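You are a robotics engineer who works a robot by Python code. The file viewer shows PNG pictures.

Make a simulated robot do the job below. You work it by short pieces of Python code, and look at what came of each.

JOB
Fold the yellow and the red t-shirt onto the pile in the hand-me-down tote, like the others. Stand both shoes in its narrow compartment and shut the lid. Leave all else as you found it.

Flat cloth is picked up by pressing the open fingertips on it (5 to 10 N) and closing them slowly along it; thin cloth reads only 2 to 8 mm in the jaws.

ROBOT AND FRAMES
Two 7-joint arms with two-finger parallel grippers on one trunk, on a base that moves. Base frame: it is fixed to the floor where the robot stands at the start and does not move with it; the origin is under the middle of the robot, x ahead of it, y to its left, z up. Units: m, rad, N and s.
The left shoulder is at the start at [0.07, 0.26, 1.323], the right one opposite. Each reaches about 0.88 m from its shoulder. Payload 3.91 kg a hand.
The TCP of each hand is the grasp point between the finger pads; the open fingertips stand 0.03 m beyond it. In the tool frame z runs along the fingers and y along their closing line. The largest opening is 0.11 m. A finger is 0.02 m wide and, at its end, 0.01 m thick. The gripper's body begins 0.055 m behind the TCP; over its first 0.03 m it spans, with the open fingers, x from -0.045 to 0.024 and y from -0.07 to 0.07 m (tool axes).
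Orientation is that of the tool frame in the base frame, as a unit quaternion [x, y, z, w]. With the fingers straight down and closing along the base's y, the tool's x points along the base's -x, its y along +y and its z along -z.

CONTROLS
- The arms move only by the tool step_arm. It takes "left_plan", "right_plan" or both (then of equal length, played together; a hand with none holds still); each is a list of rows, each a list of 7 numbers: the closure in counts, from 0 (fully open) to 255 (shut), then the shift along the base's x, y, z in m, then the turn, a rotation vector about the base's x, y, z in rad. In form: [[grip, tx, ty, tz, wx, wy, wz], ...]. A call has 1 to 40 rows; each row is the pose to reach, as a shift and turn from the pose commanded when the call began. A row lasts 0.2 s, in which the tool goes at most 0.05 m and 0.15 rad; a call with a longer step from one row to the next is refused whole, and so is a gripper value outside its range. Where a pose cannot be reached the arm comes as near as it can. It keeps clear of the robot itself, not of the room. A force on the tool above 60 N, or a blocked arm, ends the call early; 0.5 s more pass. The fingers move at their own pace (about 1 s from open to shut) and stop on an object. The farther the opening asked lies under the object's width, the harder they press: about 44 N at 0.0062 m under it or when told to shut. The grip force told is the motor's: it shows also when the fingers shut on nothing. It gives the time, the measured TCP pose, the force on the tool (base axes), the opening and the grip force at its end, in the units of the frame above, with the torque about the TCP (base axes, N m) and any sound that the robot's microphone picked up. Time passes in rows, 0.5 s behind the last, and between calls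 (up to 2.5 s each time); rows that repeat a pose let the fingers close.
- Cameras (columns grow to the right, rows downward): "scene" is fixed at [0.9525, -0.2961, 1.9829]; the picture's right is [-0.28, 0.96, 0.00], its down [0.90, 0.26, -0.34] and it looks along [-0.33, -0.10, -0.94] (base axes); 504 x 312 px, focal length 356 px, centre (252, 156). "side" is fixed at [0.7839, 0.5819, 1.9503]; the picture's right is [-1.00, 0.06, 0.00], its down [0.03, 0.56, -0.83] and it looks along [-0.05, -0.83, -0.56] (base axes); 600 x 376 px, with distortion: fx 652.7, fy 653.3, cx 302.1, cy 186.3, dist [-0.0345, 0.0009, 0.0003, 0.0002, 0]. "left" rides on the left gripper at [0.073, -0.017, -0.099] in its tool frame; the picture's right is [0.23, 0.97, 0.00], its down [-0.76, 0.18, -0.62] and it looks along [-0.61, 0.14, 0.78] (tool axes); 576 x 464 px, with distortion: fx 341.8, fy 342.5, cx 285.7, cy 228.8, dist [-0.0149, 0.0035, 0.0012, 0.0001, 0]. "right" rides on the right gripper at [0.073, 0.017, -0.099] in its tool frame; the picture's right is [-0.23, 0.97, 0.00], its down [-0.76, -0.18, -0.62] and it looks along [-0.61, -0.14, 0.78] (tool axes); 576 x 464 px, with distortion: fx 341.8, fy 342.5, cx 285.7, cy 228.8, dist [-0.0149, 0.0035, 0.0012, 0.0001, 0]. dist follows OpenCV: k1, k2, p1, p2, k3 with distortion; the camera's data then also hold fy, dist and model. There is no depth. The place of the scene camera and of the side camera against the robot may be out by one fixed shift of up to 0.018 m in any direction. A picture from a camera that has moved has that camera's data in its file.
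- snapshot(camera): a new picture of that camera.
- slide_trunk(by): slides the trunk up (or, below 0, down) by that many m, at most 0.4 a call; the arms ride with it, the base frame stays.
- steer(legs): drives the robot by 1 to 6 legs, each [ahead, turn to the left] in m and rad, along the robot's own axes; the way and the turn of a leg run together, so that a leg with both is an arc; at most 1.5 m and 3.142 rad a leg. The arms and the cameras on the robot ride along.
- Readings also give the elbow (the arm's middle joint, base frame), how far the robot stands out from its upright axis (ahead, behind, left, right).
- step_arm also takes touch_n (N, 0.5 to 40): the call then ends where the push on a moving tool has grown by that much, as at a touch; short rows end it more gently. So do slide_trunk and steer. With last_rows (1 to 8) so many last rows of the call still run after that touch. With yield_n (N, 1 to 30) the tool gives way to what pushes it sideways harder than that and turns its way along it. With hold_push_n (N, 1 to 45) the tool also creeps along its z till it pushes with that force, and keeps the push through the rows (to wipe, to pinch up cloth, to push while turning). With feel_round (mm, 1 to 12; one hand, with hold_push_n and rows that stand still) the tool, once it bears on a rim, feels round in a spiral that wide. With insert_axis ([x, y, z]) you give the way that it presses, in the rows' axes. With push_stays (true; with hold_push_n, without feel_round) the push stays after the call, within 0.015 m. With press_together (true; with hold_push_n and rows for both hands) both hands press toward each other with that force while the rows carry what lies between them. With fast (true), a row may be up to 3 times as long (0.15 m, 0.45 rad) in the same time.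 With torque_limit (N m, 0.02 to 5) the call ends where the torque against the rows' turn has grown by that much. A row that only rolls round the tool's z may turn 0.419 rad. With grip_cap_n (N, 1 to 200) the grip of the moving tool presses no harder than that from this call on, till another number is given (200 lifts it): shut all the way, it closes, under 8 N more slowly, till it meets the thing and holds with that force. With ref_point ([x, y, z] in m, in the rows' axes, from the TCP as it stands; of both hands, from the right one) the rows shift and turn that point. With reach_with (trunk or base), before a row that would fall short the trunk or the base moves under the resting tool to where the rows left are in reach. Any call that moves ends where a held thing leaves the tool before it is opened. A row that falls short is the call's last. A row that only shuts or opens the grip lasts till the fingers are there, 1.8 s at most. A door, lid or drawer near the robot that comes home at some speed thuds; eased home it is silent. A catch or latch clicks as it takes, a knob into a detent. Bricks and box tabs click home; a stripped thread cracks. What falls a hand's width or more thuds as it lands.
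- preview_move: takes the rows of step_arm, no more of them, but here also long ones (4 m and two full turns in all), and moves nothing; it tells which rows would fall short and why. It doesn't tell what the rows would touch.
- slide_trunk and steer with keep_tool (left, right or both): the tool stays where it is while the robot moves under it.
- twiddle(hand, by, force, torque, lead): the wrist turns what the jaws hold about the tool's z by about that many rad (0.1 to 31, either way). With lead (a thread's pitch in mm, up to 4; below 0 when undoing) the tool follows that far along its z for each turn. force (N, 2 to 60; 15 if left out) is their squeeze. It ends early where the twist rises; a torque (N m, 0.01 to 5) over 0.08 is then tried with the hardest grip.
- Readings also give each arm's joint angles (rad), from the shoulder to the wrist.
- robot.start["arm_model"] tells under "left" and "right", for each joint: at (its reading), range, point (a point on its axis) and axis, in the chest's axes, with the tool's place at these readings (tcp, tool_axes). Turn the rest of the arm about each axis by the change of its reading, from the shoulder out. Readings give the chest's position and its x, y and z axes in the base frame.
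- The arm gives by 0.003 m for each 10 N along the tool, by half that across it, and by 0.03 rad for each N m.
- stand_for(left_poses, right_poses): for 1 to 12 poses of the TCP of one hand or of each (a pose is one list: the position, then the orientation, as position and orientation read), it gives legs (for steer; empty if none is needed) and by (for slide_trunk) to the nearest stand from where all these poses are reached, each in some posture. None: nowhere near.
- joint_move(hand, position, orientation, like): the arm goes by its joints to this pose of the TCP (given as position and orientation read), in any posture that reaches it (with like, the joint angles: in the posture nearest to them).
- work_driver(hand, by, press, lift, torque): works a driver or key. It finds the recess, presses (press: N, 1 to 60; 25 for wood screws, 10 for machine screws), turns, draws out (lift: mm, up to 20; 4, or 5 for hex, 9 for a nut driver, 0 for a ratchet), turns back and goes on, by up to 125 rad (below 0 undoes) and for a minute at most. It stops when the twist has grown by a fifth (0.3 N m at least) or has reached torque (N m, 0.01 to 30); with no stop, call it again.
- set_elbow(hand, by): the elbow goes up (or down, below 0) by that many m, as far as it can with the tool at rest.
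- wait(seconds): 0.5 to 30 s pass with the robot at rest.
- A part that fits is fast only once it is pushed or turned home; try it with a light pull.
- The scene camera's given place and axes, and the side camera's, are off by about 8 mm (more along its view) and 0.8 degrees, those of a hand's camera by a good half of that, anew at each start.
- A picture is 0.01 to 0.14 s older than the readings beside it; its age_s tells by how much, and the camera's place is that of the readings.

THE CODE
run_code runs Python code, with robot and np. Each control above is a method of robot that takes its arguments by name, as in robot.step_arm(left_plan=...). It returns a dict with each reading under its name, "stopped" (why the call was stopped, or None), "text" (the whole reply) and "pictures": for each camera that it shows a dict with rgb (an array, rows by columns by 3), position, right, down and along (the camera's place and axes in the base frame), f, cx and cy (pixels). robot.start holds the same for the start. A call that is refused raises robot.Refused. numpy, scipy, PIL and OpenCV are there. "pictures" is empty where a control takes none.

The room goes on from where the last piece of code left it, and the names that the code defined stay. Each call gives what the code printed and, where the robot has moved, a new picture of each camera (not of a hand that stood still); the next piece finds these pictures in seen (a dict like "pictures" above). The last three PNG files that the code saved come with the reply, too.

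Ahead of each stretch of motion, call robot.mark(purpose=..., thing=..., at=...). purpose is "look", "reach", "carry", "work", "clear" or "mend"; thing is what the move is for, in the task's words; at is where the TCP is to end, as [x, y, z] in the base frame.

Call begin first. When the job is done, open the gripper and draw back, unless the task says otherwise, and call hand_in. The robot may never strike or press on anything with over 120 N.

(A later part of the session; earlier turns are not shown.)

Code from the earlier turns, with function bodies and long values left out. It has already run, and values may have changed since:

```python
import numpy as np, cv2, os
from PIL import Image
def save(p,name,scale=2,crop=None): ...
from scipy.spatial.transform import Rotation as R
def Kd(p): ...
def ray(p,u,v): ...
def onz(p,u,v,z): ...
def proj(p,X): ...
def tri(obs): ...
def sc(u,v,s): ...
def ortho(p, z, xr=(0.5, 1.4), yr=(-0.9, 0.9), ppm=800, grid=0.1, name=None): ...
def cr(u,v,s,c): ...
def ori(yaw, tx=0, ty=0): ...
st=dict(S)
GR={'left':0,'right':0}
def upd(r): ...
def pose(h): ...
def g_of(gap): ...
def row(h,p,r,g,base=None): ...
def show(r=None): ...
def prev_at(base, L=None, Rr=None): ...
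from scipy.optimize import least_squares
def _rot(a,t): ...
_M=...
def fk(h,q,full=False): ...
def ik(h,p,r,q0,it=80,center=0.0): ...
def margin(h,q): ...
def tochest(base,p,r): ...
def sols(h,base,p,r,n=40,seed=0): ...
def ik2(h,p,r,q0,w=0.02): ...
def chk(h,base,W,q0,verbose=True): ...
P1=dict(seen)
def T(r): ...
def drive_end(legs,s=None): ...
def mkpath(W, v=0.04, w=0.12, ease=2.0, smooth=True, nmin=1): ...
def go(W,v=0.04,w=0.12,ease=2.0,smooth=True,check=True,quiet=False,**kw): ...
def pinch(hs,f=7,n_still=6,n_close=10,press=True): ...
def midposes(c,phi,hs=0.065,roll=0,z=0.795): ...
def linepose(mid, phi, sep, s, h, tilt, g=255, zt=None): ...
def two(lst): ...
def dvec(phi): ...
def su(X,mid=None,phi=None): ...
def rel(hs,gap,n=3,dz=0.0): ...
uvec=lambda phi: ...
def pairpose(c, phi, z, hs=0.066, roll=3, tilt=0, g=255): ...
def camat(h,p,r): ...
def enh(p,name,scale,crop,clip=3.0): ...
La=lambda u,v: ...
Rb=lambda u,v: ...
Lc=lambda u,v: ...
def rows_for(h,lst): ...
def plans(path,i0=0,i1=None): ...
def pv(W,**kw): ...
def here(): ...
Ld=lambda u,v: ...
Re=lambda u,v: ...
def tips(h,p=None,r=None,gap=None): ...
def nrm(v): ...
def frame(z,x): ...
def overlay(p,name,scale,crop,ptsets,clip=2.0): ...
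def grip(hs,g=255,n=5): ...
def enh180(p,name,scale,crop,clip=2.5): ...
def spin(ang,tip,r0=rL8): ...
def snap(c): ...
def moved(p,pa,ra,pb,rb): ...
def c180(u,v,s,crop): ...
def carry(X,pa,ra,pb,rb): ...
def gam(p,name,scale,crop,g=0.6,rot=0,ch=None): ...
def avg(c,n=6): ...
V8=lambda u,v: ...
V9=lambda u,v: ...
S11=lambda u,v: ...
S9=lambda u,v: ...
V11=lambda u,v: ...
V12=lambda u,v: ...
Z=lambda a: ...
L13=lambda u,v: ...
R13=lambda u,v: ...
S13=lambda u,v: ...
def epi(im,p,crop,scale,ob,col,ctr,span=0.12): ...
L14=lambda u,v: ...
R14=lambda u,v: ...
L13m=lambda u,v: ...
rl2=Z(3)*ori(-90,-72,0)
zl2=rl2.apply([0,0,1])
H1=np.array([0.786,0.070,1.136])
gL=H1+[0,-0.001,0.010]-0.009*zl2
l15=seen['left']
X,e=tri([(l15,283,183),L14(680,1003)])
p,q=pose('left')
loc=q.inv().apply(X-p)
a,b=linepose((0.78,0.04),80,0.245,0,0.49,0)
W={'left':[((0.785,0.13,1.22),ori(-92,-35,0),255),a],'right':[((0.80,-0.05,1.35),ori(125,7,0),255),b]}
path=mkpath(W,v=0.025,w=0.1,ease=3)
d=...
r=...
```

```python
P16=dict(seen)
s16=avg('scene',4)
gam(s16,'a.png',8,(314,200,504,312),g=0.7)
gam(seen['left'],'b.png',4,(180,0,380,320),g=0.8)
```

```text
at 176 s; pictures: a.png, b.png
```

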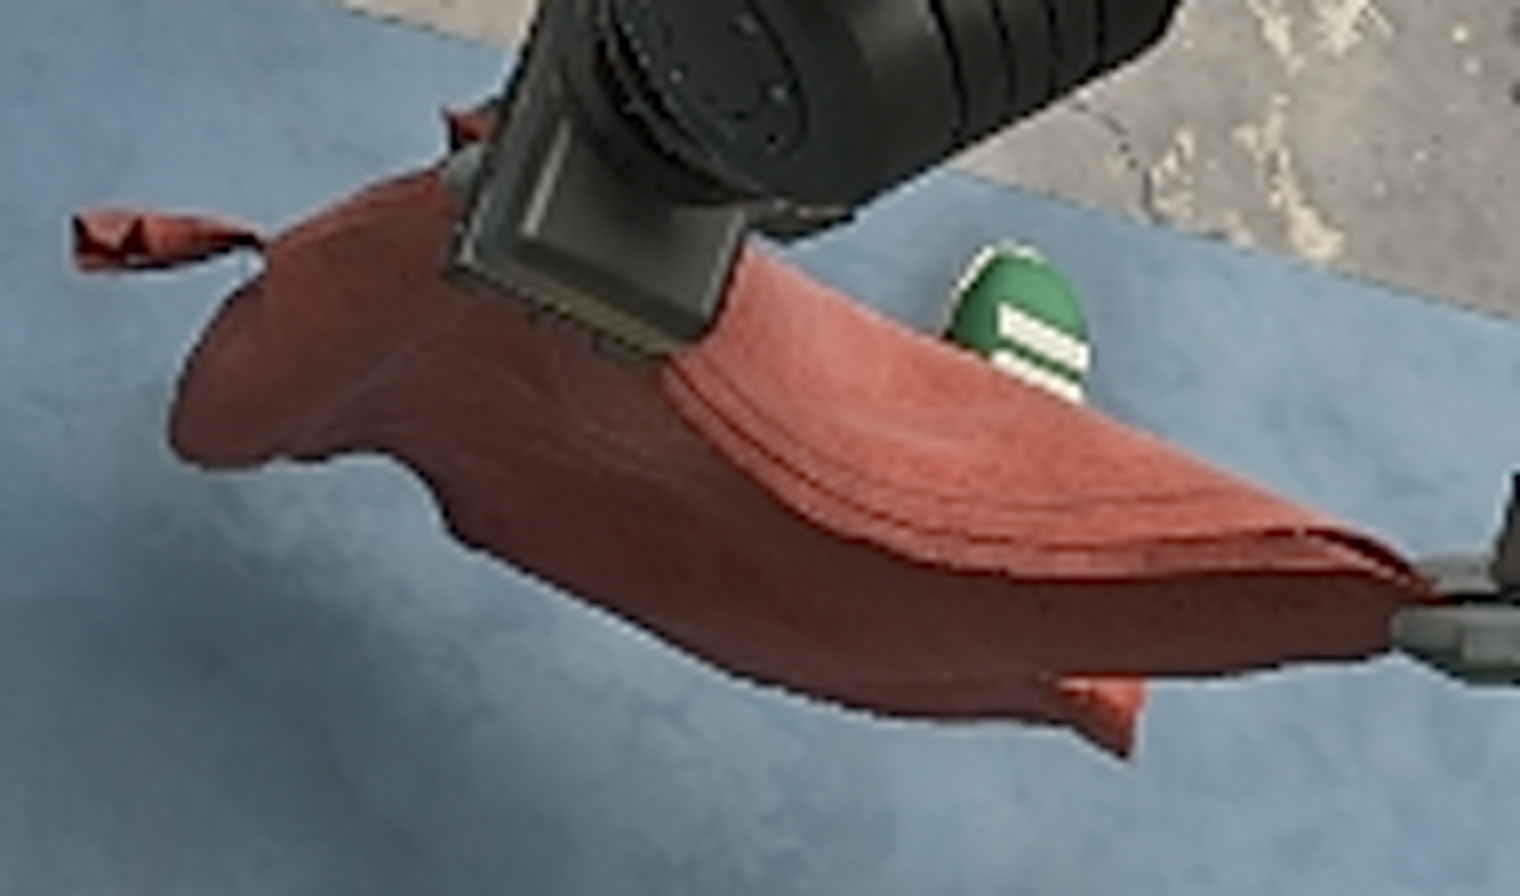

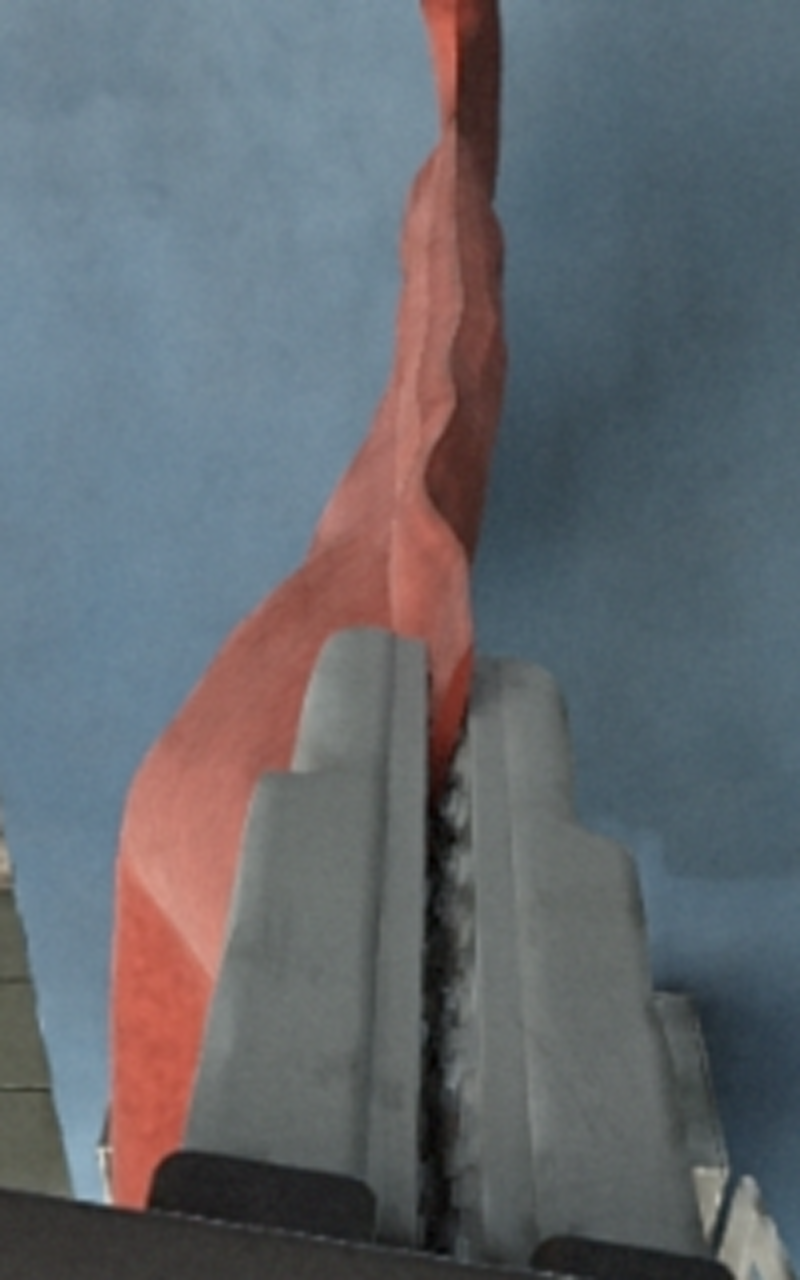

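```python
u=np.r_[uvec(80),0]
Lp=[[255,*(u*0.003*i),0,0,0] for i in range(1,9)];Rp=[[255,*(-u*0.003*i),0,0,0] for i in range(1,9)]
robot.mark(purpose='work',thing='red t-shirt',at=list(pose('left')[0]+0.02*u))
r=upd(robot.step_arm(left_plan=Lp,right_plan=Rp,touch_n=1.5));show(r)
print(np.linalg.norm(pose('left')[0]-pose('right')[0]))
```

```text
left [0.8065 0.1836 1.2815] z [-0. -0. -1.] x [ 0.18  0.98 -0.  ] F [0.3, -0.5, 0.3] gap 0.0023 gf 43.8 q [2.229, 0.208, -2.094, 1.545, -1.223, 0.654, 0.675] elb [0.574, 0.27, 1.578]
right [ 0.7552 -0.105   1.2822] z [-0.  0. -1.] x [-0.17 -0.99 -0.  ] F [-0.2, 0.2, -0.4] gap 0.0031 gf 7.4 q [2.295, 0.305, -1.789, 2.189, -1.154, 0.564, 2.522] elb [0.822, -0.339, 1.6001]
base [0.3612, -0.1685, 0.426] chest [0.3594, -0.1696, 1.3599] t 178.6
0.2931247857142074
at 179 s; pictures: scene, right, left, side
```

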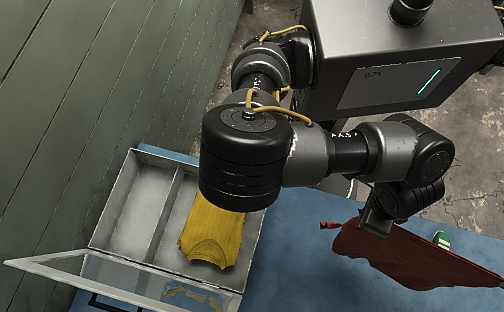

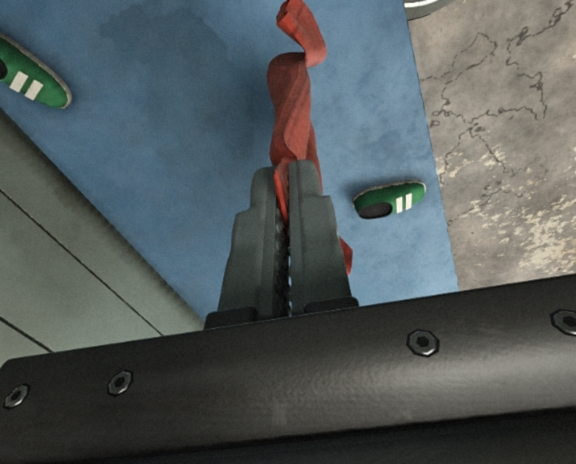

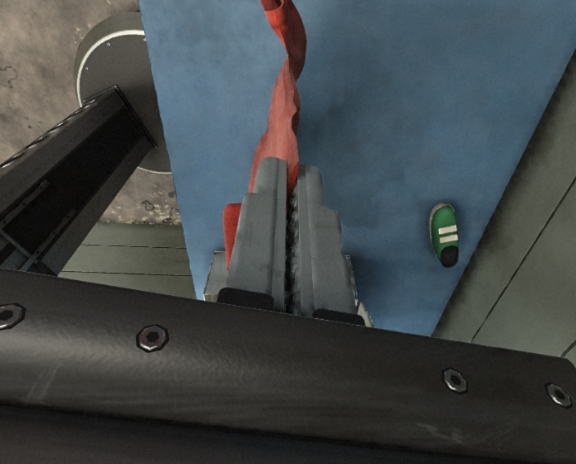

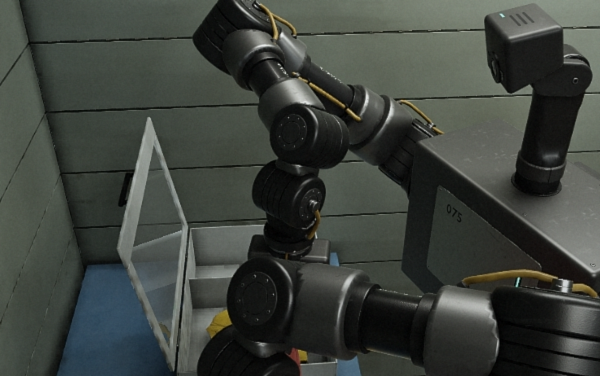

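```python
s17=avg('scene',4);gam(s17,'a.png',8,(314,200,504,312),g=0.6)
r17=snap('right');l17=snap('left')
print('sleeve2 low',tri([(r17,278,17),(s17,321,224)]))
def layposes(c,phi,Ln=0.43,sep=0.296,tilt_end=0):
    # c: centre of the laid shirt, phi: direction of its collar; hands go toward -phi
    u=uvec(phi);psi=phi-90
    hem=np.array(c)-u*Ln/2
    f=lambda s,h,t:linepose(hem,psi,sep,s,h,t)
    return [f(-Ln-0.02,Ln+0.03,0),f(-Ln/2,Ln/2,tilt_end/2),f(0,0.015,tilt_end)]
print(dvec(30),uvec(120))
for phi in (110,125,140):
  for c in ((0.86,0.02),(0.84,0.05)):
    for hd in (10,-5,-20):
      for zc in (1.36,1.27):
        Wp=layposes(c,phi);b=(0.36,-0.17,hd,zc)
        _,el=chk('left',b,[w[0][:2] for w in Wp],st['left_joint angles'],False);_,er=chk('right',b,[w[1][:2] for w in Wp],st['right_joint angles'],False)
        print(phi,c,hd,zc,'L',[round(e,3) for e,m in el],'R',[round(e,3) for e,m in er])
```

```text
sleeve2 low (array([ 0.7482, -0.1447,  0.9873]), [0.0113, 0.0113])
[ 0.5       -0.8660254] [-0.5        0.8660254]
110 (0.86, 0.02) 10 1.36 L [np.float64(0.0), np.float64(0.0), np.float64(0.122)] R [np.float64(0.135), np.float64(0.039), np.float64(0.0)]
110 (0.86, 0.02) 10 1.27 L [np.float64(0.0), np.float64(0.0), np.float64(0.094)] R [np.float64(0.13), np.float64(0.059), np.float64(0.0)]
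110 (0.86, 0.02) -5 1.36 L [np.float64(0.0), np.float64(0.0), np.float64(0.067)] R [np.float64(0.198), np.float64(0.02), np.float64(0.0)]
110 (0.86, 0.02) -5 1.27 L [np.float64(0.006), np.float64(0.0), np.float64(0.037)] R [np.float64(0.189), np.float64(0.024), np.float64(0.0)]
110 (0.86, 0.02) -20 1.36 L [np.float64(0.079), np.float64(0.0), np.float64(0.013)] R [np.float64(0.256), np.float64(0.089), np.float64(0.0)]
110 (0.86, 0.02) -20 1.27 L [np.float64(0.123), np.float64(0.0), np.float64(0.0)] R [np.float64(0.239), np.float64(0.092), np.float64(0.0)]
110 (0.84, 0.05) 10 1.36 L [np.float64(0.0), np.float64(0.0), np.float64(0.1)] R [np.float64(0.163), np.float64(0.041), np.float64(0.0)]
110 (0.84, 0.05) 10 1.27 L [np.float64(0.0), np.float64(0.0), np.float64(0.071)] R [np.float64(0.159), np.float64(0.061), np.float64(0.0)]
110 (0.84, 0.05) -5 1.36 L [np.float64(0.0), np.float64(0.0), np.float64(0.045)] R [np.float64(0.226), np.float64(0.043), np.float64(0.0)]
110 (0.84, 0.05) -5 1.27 L [np.float64(0.02), np.float64(0.0), np.float64(0.016)] R [np.float64(0.217), np.float64(0.049), np.float64(0.0)]
110 (0.84, 0.05) -20 1.36 L [np.float64(0.106), np.float64(0.0), np.float64(0.0)] R [np.float64(0.283), np.float64(0.11), np.float64(0.0)]
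110 (0.84, 0.05) -20 1.27 L [np.float64(0.151), np.float64(0.0), np.float64(0.0)] R [np.float64(0.265), np.float64(0.115), np.float64(0.0)]
125 (0.86, 0.02) 10 1.36 L [np.float64(0.0), np.float64(0.0), np.float64(0.131)] R [np.float64(0.091), np.float64(0.0), np.float64(0.0)]
125 (0.86, 0.02) 10 1.27 L [np.float64(0.0), np.float64(0.0), np.float64(0.103)] R [np.float64(0.076), np.float64(0.013), np.float64(0.0)]
125 (0.86, 0.02) -5 1.36 L [np.float64(0.0), np.float64(0.0), np.float64(0.076)] R [np.float64(0.144), np.float64(0.0), np.float64(0.0)]
125 (0.86, 0.02) -5 1.27 L [np.float64(0.02), np.float64(0.0), np.float64(0.047)] R [np.float64(0.126), np.float64(0.0), np.float64(0.0)]
125 (0.86, 0.02) -20 1.36 L [np.float64(0.132), np.float64(0.0), np.float64(0.022)] R [np.float64(0.193), np.float64(0.065), np.float64(0.0)]
125 (0.86, 0.02) -20 1.27 L [np.float64(0.166), np.float64(0.0), np.float64(0.0)] R [np.float64(0.167), np.float64(0.067), np.float64(0.0)]
125 (0.84, 0.05) 10 1.36 L [np.float64(0.0), np.float64(0.0), np.float64(0.111)] R [np.float64(0.118), np.float64(0.0), np.float64(0.0)]
125 (0.84, 0.05) 10 1.27 L [np.float64(0.0), np.float64(0.0), np.float64(0.082)] R [np.float64(0.105), np.float64(0.018), np.float64(0.0)]
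125 (0.84, 0.05) -5 1.36 L [np.float64(0.007), np.float64(0.0), np.float64(0.056)] R [np.float64(0.172), np.float64(0.017), np.float64(0.0)]
125 (0.84, 0.05) -5 1.27 L [np.float64(0.047), np.float64(0.0), np.float64(0.027)] R [np.float64(0.154), np.float64(0.016), np.float64(0.0)]
125 (0.84, 0.05) -20 1.36 L [np.float64(0.161), np.float64(0.0), np.float64(0.004)] R [np.float64(0.22), np.float64(0.086), np.float64(0.0)]
125 (0.84, 0.05) -20 1.27 L [np.float64(0.199), np.float64(0.0), np.float64(0.0)] R [np.float64(0.192), np.float64(0.088), np.float64(0.001)]
140 (0.86, 0.02) 10 1.36 L [np.float64(0.0), np.float64(0.0), np.float64(0.133)] R [np.float64(0.041), np.float64(0.0), np.float64(0.0)]
140 (0.86, 0.02) 10 1.27 L [np.float64(0.0), np.float64(0.0), np.float64(0.104)] R [np.float64(0.016), np.float64(0.0), np.float64(0.0)]
140 (0.86, 0.02) -5 1.36 L [np.float64(0.009), np.float64(0.0), np.float64(0.077)] R [np.float64(0.084), np.float64(0.0), np.float64(0.0)]
140 (0.86, 0.02) -5 1.27 L [np.float64(0.036), np.float64(0.0), np.float64(0.048)] R [np.float64(0.057), np.float64(0.0), np.float64(0.0)]
140 (0.86, 0.02) -20 1.36 L [np.float64(0.145), np.float64(0.0), np.float64(0.025)] R [np.float64(0.126), np.float64(0.048), np.float64(0.044)]
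140 (0.86, 0.02) -20 1.27 L [np.float64(0.162), np.float64(0.0), np.float64(0.0)] R [np.float64(0.092), np.float64(0.048), np.float64(0.029)]
140 (0.84, 0.05) 10 1.36 L [np.float64(0.0), np.float64(0.0), np.float64(0.114)] R [np.float64(0.067), np.float64(0.0), np.float64(0.0)]
140 (0.84, 0.05) 10 1.27 L [np.float64(0.0), np.float64(0.0), np.float64(0.086)] R [np.float64(0.044), np.float64(0.0), np.float64(0.0)]
140 (0.84, 0.05) -5 1.36 L [np.float64(0.043), np.float64(0.0), np.float64(0.059)] R [np.float64(0.111), np.float64(0.0), np.float64(0.0)]
140 (0.84, 0.05) -5 1.27 L [np.float64(0.068), np.float64(0.0), np.float64(0.03)] R [np.float64(0.084), np.float64(0.0), np.float64(0.0)]
140 (0.84, 0.05) -20 1.36 L [np.float64(0.177), np.float64(0.0), np.float64(0.0)] R [np.float64(0.151), np.float64(0.067), np.float64(0.045)]
140 (0.84, 0.05) -20 1.27 L [np.float64(0.191), np.float64(0.0), np.float64(0.0)] R [np.float64(0.115), np.float64(0.068), np.float64(0.036)]
at 181 s; pictures: a.png
```

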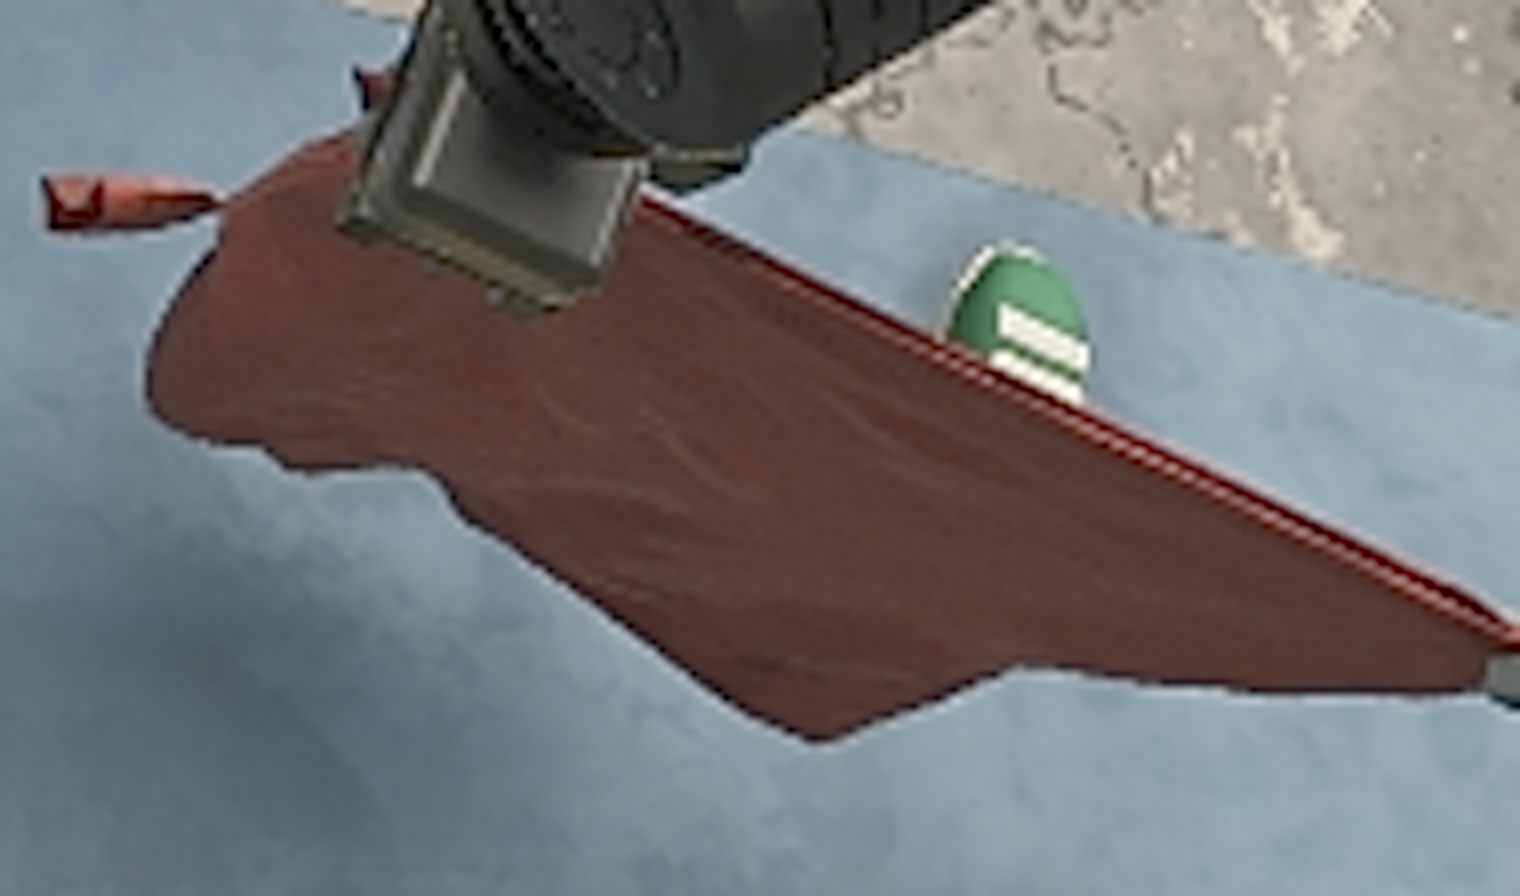

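```python
def ik_free(h,base,tip,r,q0,mg=0.12):
    rg=_M[h][5];pc,rc=tochest(base,tip,r);Rt=rc.as_matrix();mid=rg.mean(1);hw=(rg[:,1]-rg[:,0])/2
    lo=rg[:,0]+mg;hi=rg[:,1]-mg;lo[3]=0.5
    q0=np.clip(q0,lo+1e-3,hi-1e-3)
    def f(q):
        t,Rm=fk(h,q)
        return np.r_[200*(pc-t-0.03*Rm[:,2]),R.from_matrix(Rt@Rm.T).as_rotvec(),0.02*((q-mid)/hw)**4]
    s=least_squares(f,q0,bounds=(lo,hi));t,Rm=fk(h,s.x)
    rw=R.from_euler('z',base[2],degrees=True)*R.from_matrix(Rm)
    return s.x,rw,np.degrees(np.linalg.norm(s.fun[3:6])),np.linalg.norm(s.fun[:3])/200
def tipof(w): return w[0]+0.03*w[1].apply([0,0,1])
res=[]
for phi in (140,152,165):
  for c in ((0.85,0.03),(0.87,0.01)):
    for hd in (-5,5,15,24.4):
      for zc in (1.36,1.26,1.2):
        Wp=layposes(c,phi,Ln=0.41);b=(0.36,-0.17,hd,zc);dv=[]
        for i,h in enumerate(('left','right')):
            q=np.array(st[h+'_joint angles'])
            for w in (Wp[0],Wp[2]):
                q,rw,d,e=ik_free(h,b,tipof(w[i]),w[i][1],q);dv.append(int(d+1000*e))
        res.append((max(dv),phi,c,hd,zc,dv))
res.sort(key=lambda x:x[0])
for x in res[:22]: print(x)
```

```text
(7, 165, (0.85, 0.03), 5, 1.2, [0, 7, 0, 0])
(10, 152, (0.87, 0.01), -5, 1.26, [0, 10, 10, 5])
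(13, 165, (0.85, 0.03), -5, 1.2, [0, 0, 0, 13])
(13, 165, (0.87, 0.01), -5, 1.2, [0, 0, 0, 13])
(16, 165, (0.85, 0.03), -5, 1.26, [2, 1, 1, 16])
(17, 152, (0.85, 0.03), -5, 1.26, [0, 5, 17, 4])
(17, 165, (0.85, 0.03), 5, 1.26, [2, 17, 0, 2])
(17, 165, (0.87, 0.01), -5, 1.26, [0, 6, 0, 17])
(21, 152, (0.85, 0.03), 5, 1.26, [5, 21, 9, 0])
(21, 152, (0.87, 0.01), 5, 1.2, [14, 21, 0, 0])
(22, 140, (0.85, 0.03), 5, 1.2, [18, 17, 22, 0])
(23, 140, (0.87, 0.01), 5, 1.2, [7, 23, 14, 0])
(23, 165, (0.87, 0.01), 5, 1.26, [0, 23, 0, 4])
(24, 165, (0.85, 0.03), 15, 1.2, [0, 24, 0, 0])
(25, 165, (0.87, 0.01), 5, 1.2, [25, 17, 0, 0])
(26, 140, (0.85, 0.03), 5, 1.26, [5, 20, 26, 0])
(26, 152, (0.85, 0.03), -5, 1.36, [0, 21, 26, 8])
(28, 152, (0.87, 0.01), 5, 1.26, [0, 28, 2, 0])
(29, 152, (0.85, 0.03), 15, 1.2, [0, 29, 1, 0])
(29, 165, (0.85, 0.03), -5, 1.36, [12, 16, 12, 29])
(30, 152, (0.87, 0.01), -5, 1.36, [0, 30, 20, 10])
(31, 140, (0.85, 0.03), 15, 1.2, [0, 31, 14, 0])
at 181 s; pictures: none, as the robot has not moved
```

```python
pl,pr=pose('left')[0],pose('right')[0];nn=np.r_[dvec(80),0];mm=(pl+pr)/2
def onplane(ob,p0,n):
    o,d=ray(*ob);return o+d*((p0-o)@n)/(d@n)
for nm,uv in (('collar',(420,465)),('collar2',(460,515)),('sh',(150,390)),('T1',(820,742)),('armpit1',(1020,668)),('Ltip',(1490,660))):
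    X=onplane((s17,*cr(*uv,8,(314,200))),mm,nn);print(nm,X.round(3),round(float((X-mm)@np.r_[uvec(80),0]),3))
SEP=0.296
def lay_red(c,phi,Ln):
    u=uvec(phi);psi=phi-90;hem=np.array(c)-u*Ln/2
    return lambda s,h,t:linepose(hem,psi,SEP,s,h,t)
for hd,dz in ((8,-0.15),(5,-0.15),(5,-0.12),(0,-0.12)):
  for phi,c in ((152,(0.855,0.03)),(145,(0.86,0.04))):
    f=lay_red(c,phi,0.41)
    Wp=[f(-0.42,0.44,-12),f(-0.2,0.21,0),f(0,0.015,20)]
    print(hd,dz,phi,prev_at((0.3612,-0.1685,hd,dz),[w[0][:2] for w in Wp],[w[1][:2] for w in Wp])['text'][:330].replace('\n',' '))
```

```text
collar [0.778 0.023 0.834] -0.017
collar2 [0.784 0.058 0.777] 0.019
sh [ 0.763 -0.063  0.723] -0.104
T1 [0.819 0.254 0.671] 0.218
armpit1 [0.807 0.189 0.971] 0.152
Ltip [0.807 0.187 1.215] 0.15
8 -0.15 152 every row is in reach
8 -0.15 145 left hand would fall short: row 1, 3 (row 1: joint 3, 5 at its end (1 is at the shoulder); short by 0.011 m and 0.017 rad; the last pose is in reach with the trunk moved by -0.05 m; with reach_with the robot looks for a place from which the rows are in reach) right hand would fall short: row 1 (row 1: the arm would meet the robo
5 -0.15 152 left hand would fall short: row 1 (row 1: joint 3, 5 at its end (1 is at the shoulder); short by 0.005 m and 0.0 rad; another posture of the arm reaches the last pose; with reach_with the robot looks for a place from which the rows are in reach)
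5 -0.15 145 left hand would fall short: row 1 (row 1: joint 3, 5 at its end (1 is at the shoulder); short by 0.023 m and 0.017 rad; another posture of the arm reaches the last pose; with reach_with the robot looks for a place from which the rows are in reach) right hand would fall short: row 1, 2 (row 1: the arm would meet the robot's body;
5 -0.12 152 every row is in reach
5 -0.12 145 left hand would fall short: row 3 (row 3: joint 3 at its end (1 is at the shoulder); short by 0.012 m and 0.017 rad; the last pose is in reach with the trunk moved by -0.05 m; with reach_with the robot looks for a place from which the rows are in reach) right hand would fall short: row 1 (row 1: the arm would meet the robot's bo
0 -0.12 152 left hand would fall short: row 1 (row 1: joint 3, 5 at its end (1 is at the shoulder); short by 0.016 m and 0.017 rad; another posture of the arm reaches the last pose; with reach_with the robot looks for a place from which the rows are in reach) right hand would fall short: row 1 (row 1: the arm would meet the robot's body; sh
0 -0.12 145 left hand would fall short: row 1 (row 1: joint 3, 5 at its end (1 is at the shoulder); short by 0.032 m and 0.017 rad; another posture of the arm reaches the last pose; with reach_with the robot looks for a place from which the rows are in reach) right hand would fall short: row 1, 2 (row 1: the arm would meet the robot's body;
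at 181 s; pictures: scene, side
```

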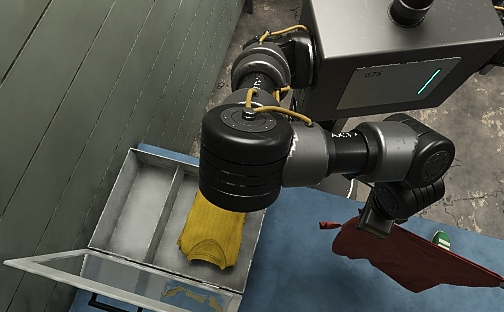

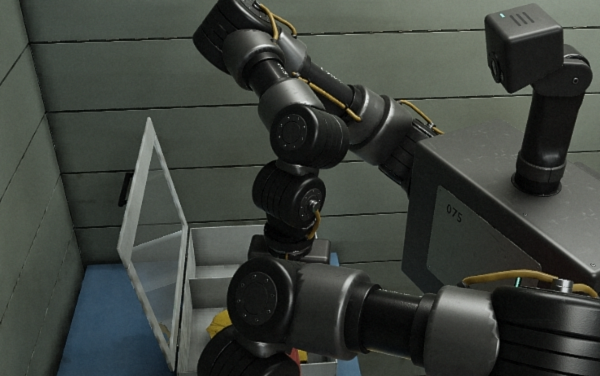

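```python
im=ortho(P1['left'],0.765,xr=(0.55,1.2),yr=(-0.35,0.45),ppm=1300,grid=0.05)
pat=np.array([[0,.168],[.26,.168],[.245,.208],[.335,.262],[.405,.143],[.435,.066],[.445,.055],[.43,0]])
pat=np.vstack([pat,(pat*[1,-1])[::-1]])
def draw(im,hem,phi,col,xr=(0.55,1.2),yr=(-0.35,0.45),ppm=1300,off=-0.02):
    X=np.array(hem)+np.outer(pat[:,0]+off,uvec(phi))+np.outer(pat[:,1],dvec(phi))
    cv2.polylines(im,[np.stack([(yr[1]-X[:,1])*ppm,(xr[1]-X[:,0])*ppm],1).astype(np.int32)],True,col,2)
cands=[(152,(1.03,-0.088)),(158,(1.045,-0.065)),(165,(1.055,-0.04))]
for (phi,hem),col in zip(cands,((255,0,0),(0,255,0),(255,0,255))): draw(im,hem,phi,col)
Image.fromarray(im).save('a.png')
for hd,dz in ((8,-0.15),(5,-0.15),(8,-0.18),(3,-0.13)):
  for phi,hem in cands:
    f=lambda s,h,t:linepose(hem,phi-90,SEP,s,h,t)
    Wp=[f(-0.435,0.44,-14),f(-0.21,0.215,0),f(0,0.015,22)]
    print(hd,dz,phi,prev_at((0.3612,-0.1685,hd,dz),[w[0][:2] for w in Wp],[w[1][:2] for w in Wp])['text'][:300].replace('\n',' ').replace('; another posture of the arm reaches the last pose; with reach_with the robot looks for a place from which the rows are in reach',''))
```

```text
8 -0.15 152 every row is in reach
8 -0.15 158 every row is in reach
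8 -0.15 165 every row is in reach
5 -0.15 152 every row is in reach
5 -0.15 158 every row is in reach
5 -0.15 165 every row is in reach
8 -0.18 152 left hand would fall short: row 1 (row 1: joint 3, 5 at its end (1 is at the shoulder); short by 0.007 m and 0.0 rad)
8 -0.18 158 every row is in reach
8 -0.18 165 every row is in reach
3 -0.13 152 every row is in reach
3 -0.13 158 every row is in reach
3 -0.13 165 every row is in reach
at 181 s; pictures: scene, side, a.png
```

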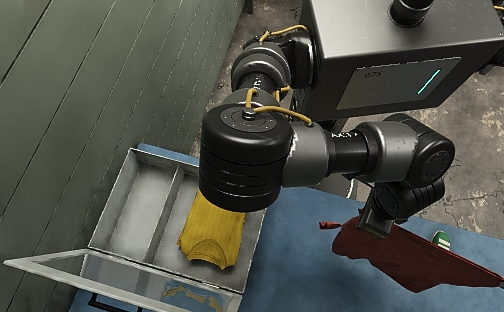

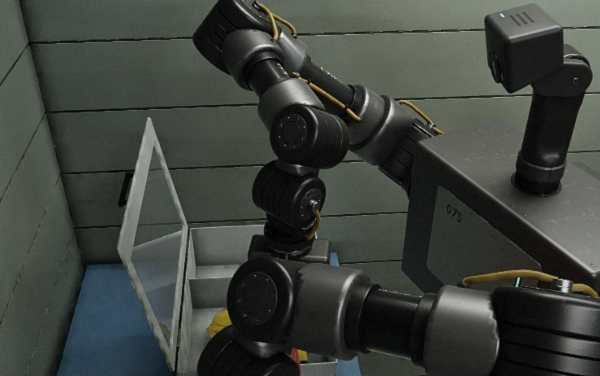

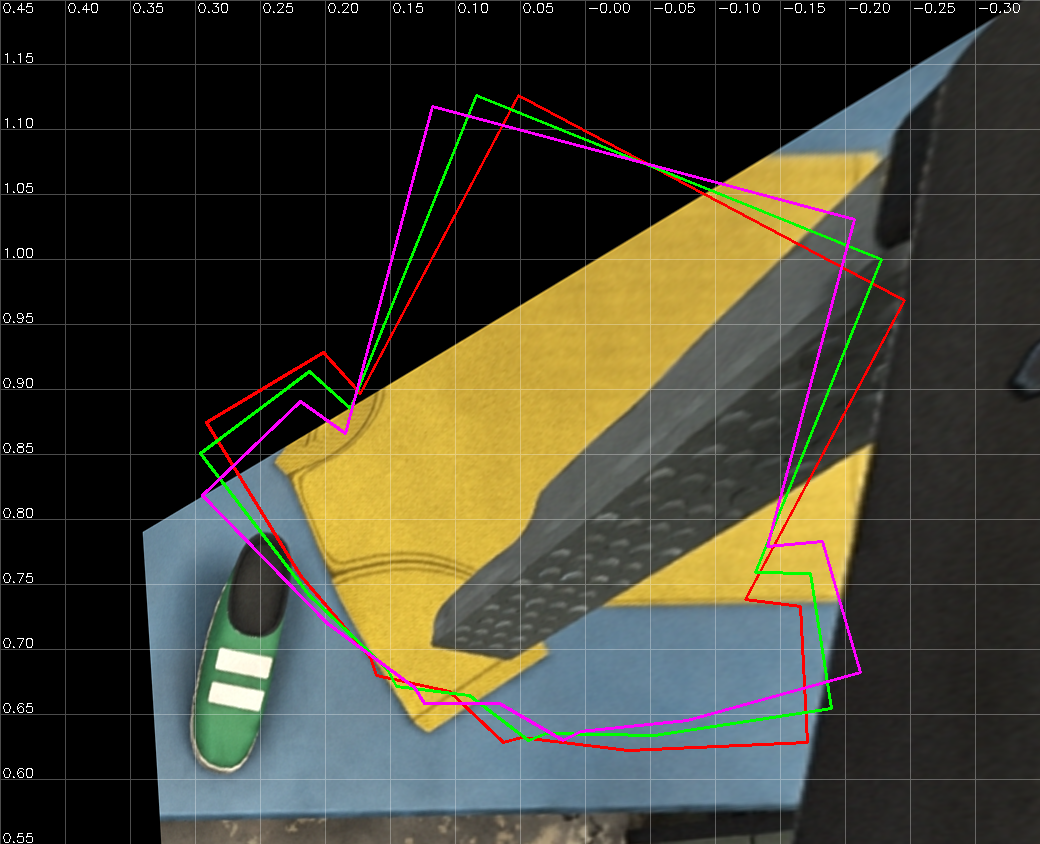

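```python
PHR=158;HEM=(1.045,-0.095)
def layR(s,h,t,roll=0):
    a,b=linepose(HEM,PHR-90,SEP,s,h,t)
    tip=tipof(b);rr=R.from_rotvec(np.radians(roll)*np.r_[uvec(PHR),0])*b[1]
    return a,(tip-0.03*rr.apply([0,0,1]),rr,255)
print(layR(0,0.015,20,15)[1][1].apply([0,0,1]),layR(0,0.015,20,0)[1][1].apply([0,0,1]))
print('cam',camat('right',*layR(0,0.015,20,15)[1][:2])['position'],camat('right',*layR(0,0.015,20,-15)[1][:2])['position'])
```

```text
[ 0.22600736 -0.35362371 -0.90767337] [ 0.31711555 -0.128123   -0.93969262]
cam [ 0.91731722 -0.24740541  0.90667792] [ 0.89509277 -0.30241284  0.86873504]
at 181 s; pictures: none, as the robot has not moved
```

```python
Wp=[layR(-0.44,0.44,-14),layR(-0.21,0.22,0,8),layR(0,0.016,22,15)]
t=prev_at((0.3612,-0.1685,6,-0.15),[w[0][:2] for w in Wp],[w[1][:2] for w in Wp])['text'];print(t[:400])
if 'every row' in t:
    robot.mark(purpose='work',thing='red t-shirt',at=list(Wp[-1][0][0]))
    r=upd(robot.steer(legs=[[0,np.radians(6)-0.426]],keep_tool='both'));show(r)
    if not r['stopped']:
        r=upd(robot.slide_trunk(by=-0.15,keep_tool='both'));show(r)
    print(pv(two([layR(-0.40,0.48,-10)]+Wp),v=0.025))
```

```text
every row is in reach
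left [0.8031 0.1875 1.2818] z [-0. -0. -1.] x [ 0.17  0.99 -0.  ] F [0.2, -0.5, 0.0] gap 0.0023 gf 44.3 q [2.368, 0.663, -2.155, 1.936, -1.311, 0.55, 0.88] elb [0.606, 0.334, 1.573]
right [ 0.7545 -0.1015  1.2822] z [-0. -0. -1.] x [-0.16 -0.99  0.  ] F [-0.2, 0.3, -0.4] gap 0.0031 gf 7.9 q [2.278, -0.033, -1.778, 1.857, -1.129, 0.611, 2.232] elb [0.742, -0.345, 1.6]
base [0.3573, -0.1712, 0.117] chest [0.3596, -0.1697, 1.3599] t 185.1
left [0.8026 0.1878 1.2824] z [-0. -0. -1.] x [ 0.17  0.99 -0.  ] F [0.1, -0.2, -0.1] gap 0.0023 gf 43.7 q [2.658, 0.463, -2.321, 1.62, -1.459, 0.913, 0.55] elb [0.563, 0.264, 1.511]
right [ 0.7539 -0.1012  1.2828] z [ 0. -0. -1.] x [-0.16 -0.99  0.  ] F [-0.1, 0.2, -0.2] gap 0.0031 gf 7.8 q [2.578, -0.059, -1.81, 1.557, -1.265, 1.009, 1.93] elb [0.658, -0.345, 1.526]
base [0.3573, -0.1712, 0.117] chest [0.3593, -0.1695, 1.212] t 188.2
34 rows: every row is in reach
at 188 s; pictures: scene, right, left, side
```

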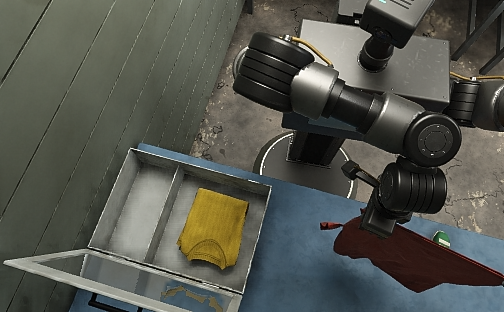

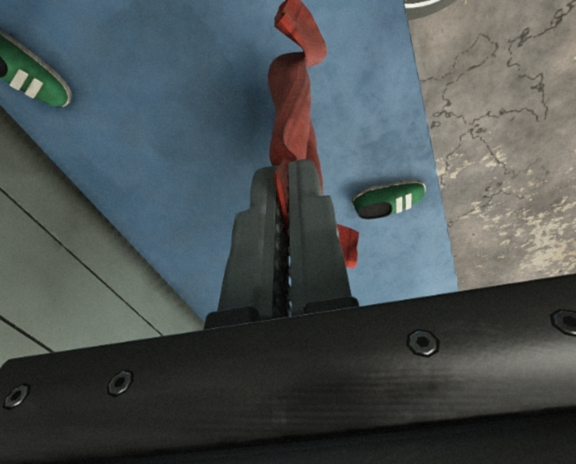

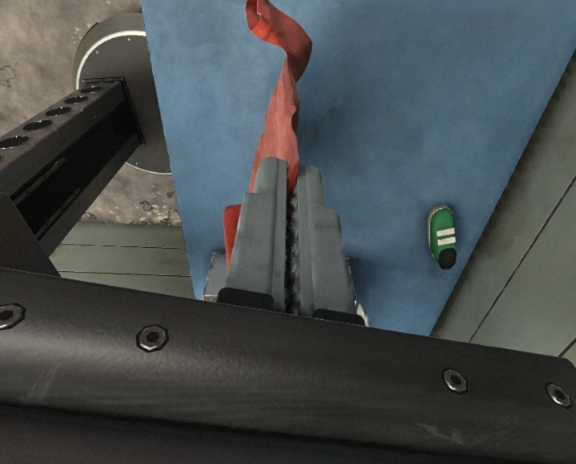

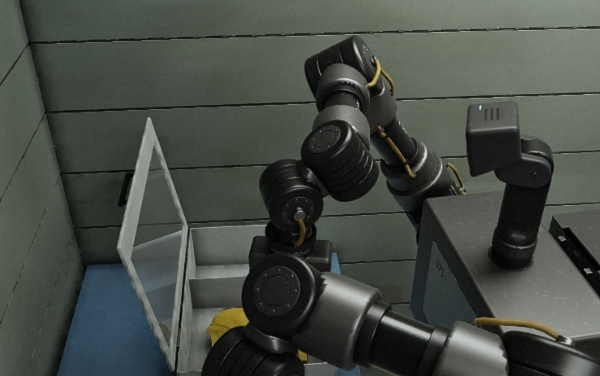

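```python
robot.mark(purpose='work',thing='red t-shirt',at=list(Wp[-1][0][0]))
r=go(two([layR(-0.40,0.48,-10),layR(-0.445,0.445,-14)]),v=0.018,w=0.06,ease=3,quiet=True)
r=go(two([layR(-0.21,0.225,0,8),layR(0,0.018,22,15)]),v=0.028,w=0.08,ease=3,smooth=False)
```

```text
left [1.0906 0.0457 0.8078] z [ 0.34 -0.14 -0.93] x [0.38 0.93 0.  ] F [-0.1, 0.2, 0.2] gap 0.0023 gf 43.9 q [1.433, 0.0, -2.26, 0.559, -0.646, 0.358, 0.401] elb [0.772, 0.114, 1.138]
right [ 0.9821 -0.2212  0.8072] z [ 0.26 -0.36 -0.9 ] x [-0.36 -0.9   0.26] F [-0.4, 0.1, -0.1] gap 0.0031 gf 7.3 q [1.541, -0.176, -2.337, 1.031, -1.211, 0.012, 1.726] elb [0.814, -0.292, 1.177]
base [0.3573, -0.1712, 0.117] chest [0.3594, -0.1695, 1.2095] t 198.8
at 199 s; pictures: scene, right, left, side
```

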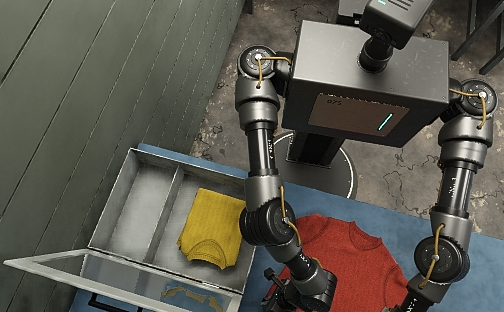

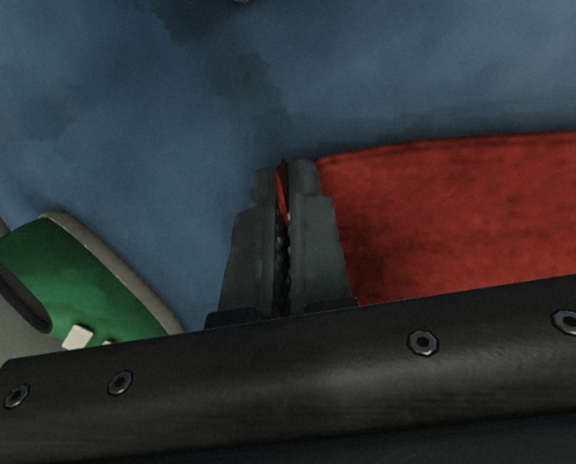

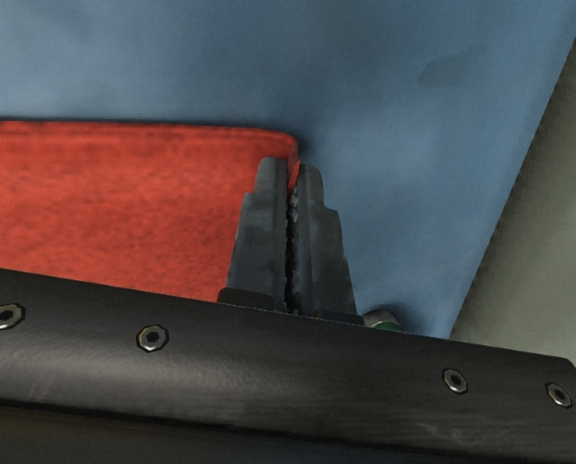

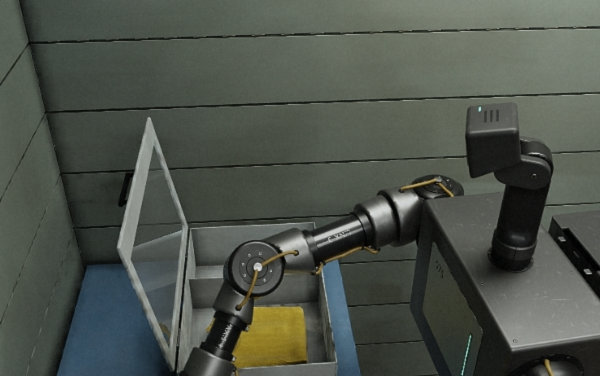

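```python
P18=dict(seen)
ortho(seen['scene'],0.765,xr=(0.55,1.05),yr=(-0.35,0.4),ppm=1500,grid=0.05,name='a.png')
FM=np.array(HEM)+0.195*uvec(PHR)-0.088*dvec(PHR)
a,b=linepose(FM,PHR,0.385,0,0.003,0);a1,b1=linepose(FM,PHR,0.385,0,0.25,0);print(a[0],b[0])
for hd in (6.7,15,24):
    print(hd,prev_at((0.3573,-0.1712,hd),[((0.9,0.05,1.0),ori(-70)),a1[:2],a[:2]],[((0.99,-0.2,0.95),ori(110)),b1[:2],b[:2]])['text'][:400].replace('\n',' '))
    chk('left',(0.359,-0.17,hd,1.21),[a1[:2],a[:2]],st['left_joint angles']);chk('right',(0.359,-0.17,hd,1.21),[b1[:2],b[:2]],st['right_joint angles'])
```

```text
[ 0.65275088 -0.03143212  0.795     ] [ 1.00971666 -0.17565566  0.795     ]
6.7 left hand would fall short: row 2, 3 (row 2: joint 7 at its end (1 is at the shoulder); short by 0.051 m and 0.157 rad; the last pose is in reach with the trunk moved by 0.05 m; with reach_with the robot looks for a place from which the rows are in reach)
   l [ 0.65 -0.03  1.04] [ 2.6  -0.02 -2.57  2.47 -0.21  0.2   3.  ] err 0.049 m 0.00 elb [0.62 0.1  1.52]
   l [ 0.65 -0.03  0.8 ] [ 1.23  0.23 -1.82  2.17 -1.47 -0.44  3.  ] err 0.014 m 0.00 elb [0.74 0.2  1.08]
   r [ 1.01 -0.18  1.04] [ 1.97 -0.09 -2.28  0.97 -1.16  0.74 -0.  ] err 0.000 m 0.29 elb [ 0.8  -0.32  1.34]
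   r [ 1.01 -0.18  0.8 ] [ 1.42 -0.17 -2.21  0.53 -1.1   0.43 -0.21] err 0.000 m 0.23 elb [ 0.81 -0.29  1.14]
15 left hand would fall short: row 2, 3 (row 2: joint 5, 7 at its end (1 is at the shoulder); short by 0.031 m and 0.105 rad; another posture of the arm reaches the last pose; with reach_with the robot looks for a place from which the rows are in reach)
   l [ 0.65 -0.03  1.04] [ 1.84  0.15 -1.48  2.26 -1.47  0.34  3.  ] err 0.037 m 0.00 elb [0.7  0.22 1.31]
   l [ 0.65 -0.03  0.8 ] [ 1.46  0.   -2.08  2.1  -1.17 -0.35  2.98] err 0.000 m 0.02 elb [0.73 0.17 1.15]
   r [ 1.01 -0.18  1.04] [ 2.02  0.17 -2.22  1.25 -1.16  0.59  0.13] err 0.000 m 0.30 elb [ 0.84 -0.35  1.36]
   r [ 1.01 -0.18  0.8 ] [ 1.46  0.16 -2.01  0.95 -1.13  0.17 -0.07] err 0.000 m 0.34 elb [ 0.86 -0.34  1.15]
24 left hand would fall short: row 2, 3 (row 2: joint 7 at its end (1 is at the shoulder); short by 0.007 m and 0.017 rad; another posture of the arm reaches the last pose; with reach_with the robot looks for a place from which the rows are in reach)
   l [ 0.65 -0.03  1.04] [ 1.86 -0.02 -1.47  2.2  -1.47  0.29  3.  ] err 0.007 m 0.00 elb [0.66 0.21 1.32]
   l [ 0.65 -0.03  0.8 ] [ 1.45 -0.11 -2.04  1.97 -1.19 -0.28  2.82] err 0.000 m 0.18 elb [0.68 0.18 1.15]
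   r [ 1.01 -0.18  1.04] [ 2.07  0.43 -2.22  1.49 -1.18  0.48  0.24] err 0.000 m 0.28 elb [ 0.88 -0.37  1.36]
   r [ 1.01 -0.18  0.8 ] [ 1.48  0.44 -1.99  1.24 -1.11  0.06  0.07] err 0.000 m 0.36 elb [ 0.9  -0.36  1.16]
at 199 s; pictures: scene, side, a.png
```

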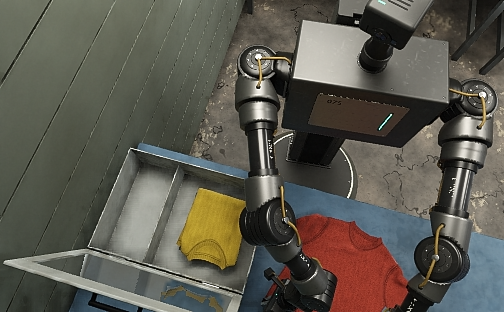

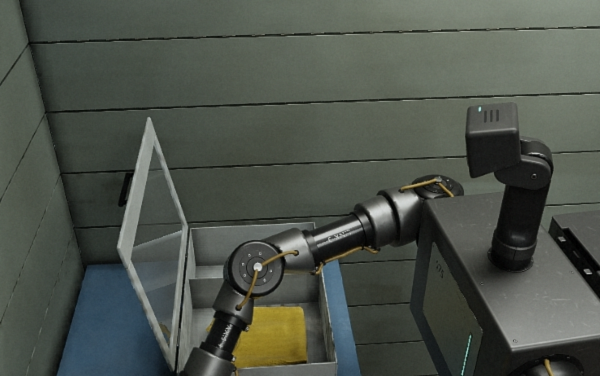

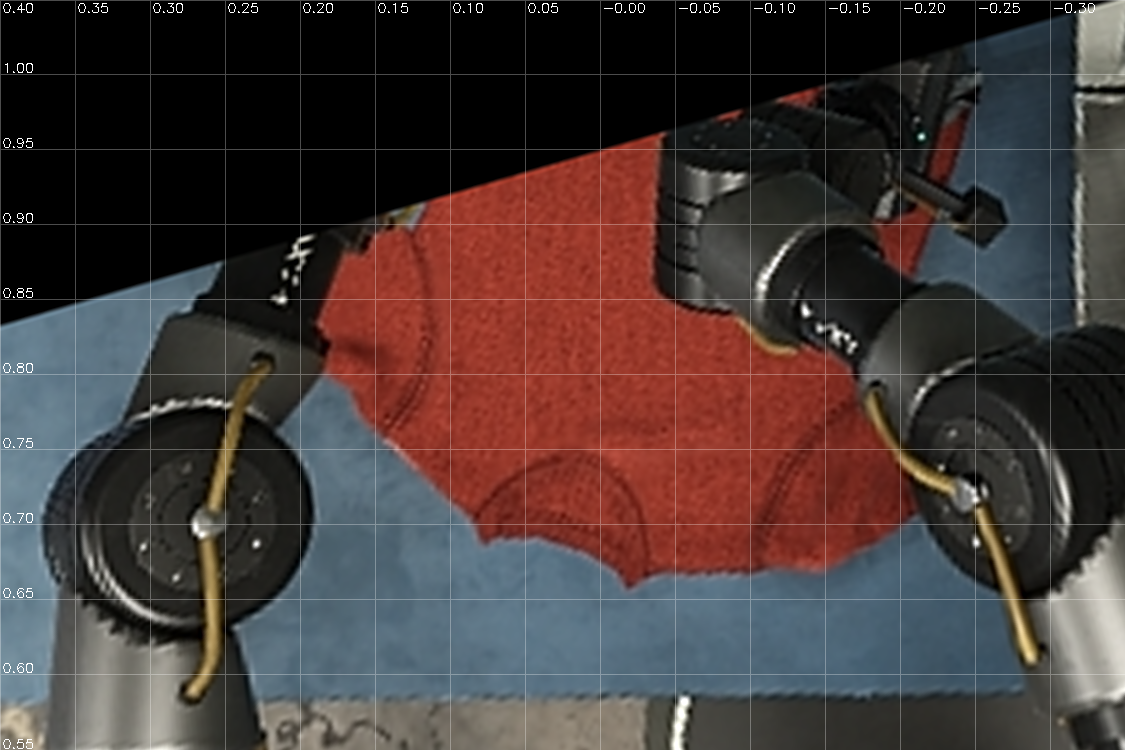

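```python
g5=g_of(0.05)
pl,ql_=pose('left');pr,qr_=pose('right')
W={'left':[(pl+[-0.01,0.0,0.06],ql_,g5),((0.78,-0.05,1.03),ori(-58),g5)],'right':[(pr+[-0.005,0.01,0.06],qr_,g5),((1.0,-0.185,1.03),ori(150),g5)]}
t=pv(W);print(t)
if 'every row' in t:
    robot.mark(purpose='clear',thing='red t-shirt',at=[0.78,-0.05,1.03])
    rel(['left','right'],0.03,n=3,dz=0.004)
    r=go(W,v=0.035,quiet=True)
    robot.mark(purpose='reach',thing='red t-shirt',at=[0.69,-0.045,0.795])
    r=upd(robot.steer(legs=[[0,np.radians(16)]],keep_tool='right'));show(r)
```

```text
16 rows: every row is in reach
left [0.7283 0.0639 1.0298] z [-0.  0. -1.] x [-0.75  0.66  0.  ] F [0.2, -0.3, 0.1] gap 0.0503 gf 0.2 q [2.007, 0.188, -1.843, 2.035, -1.213, 0.302, 2.293] elb [0.625, 0.269, 1.363]
right [ 1.0005 -0.1813  1.0292] z [ 0.  0. -1.] x [ 0.87 -0.49 -0.  ] F [0.0, -0.1, -0.1] gap 0.0503 gf 0.2 q [2.059, 0.424, -2.224, 1.534, -1.148, 0.457, 0.405] elb [0.873, -0.38, 1.36]
base [0.3611, -0.1711, 0.391] chest [0.3592, -0.1697, 1.2106] t 207.6
at 208 s; pictures: scene, right, left, side
```

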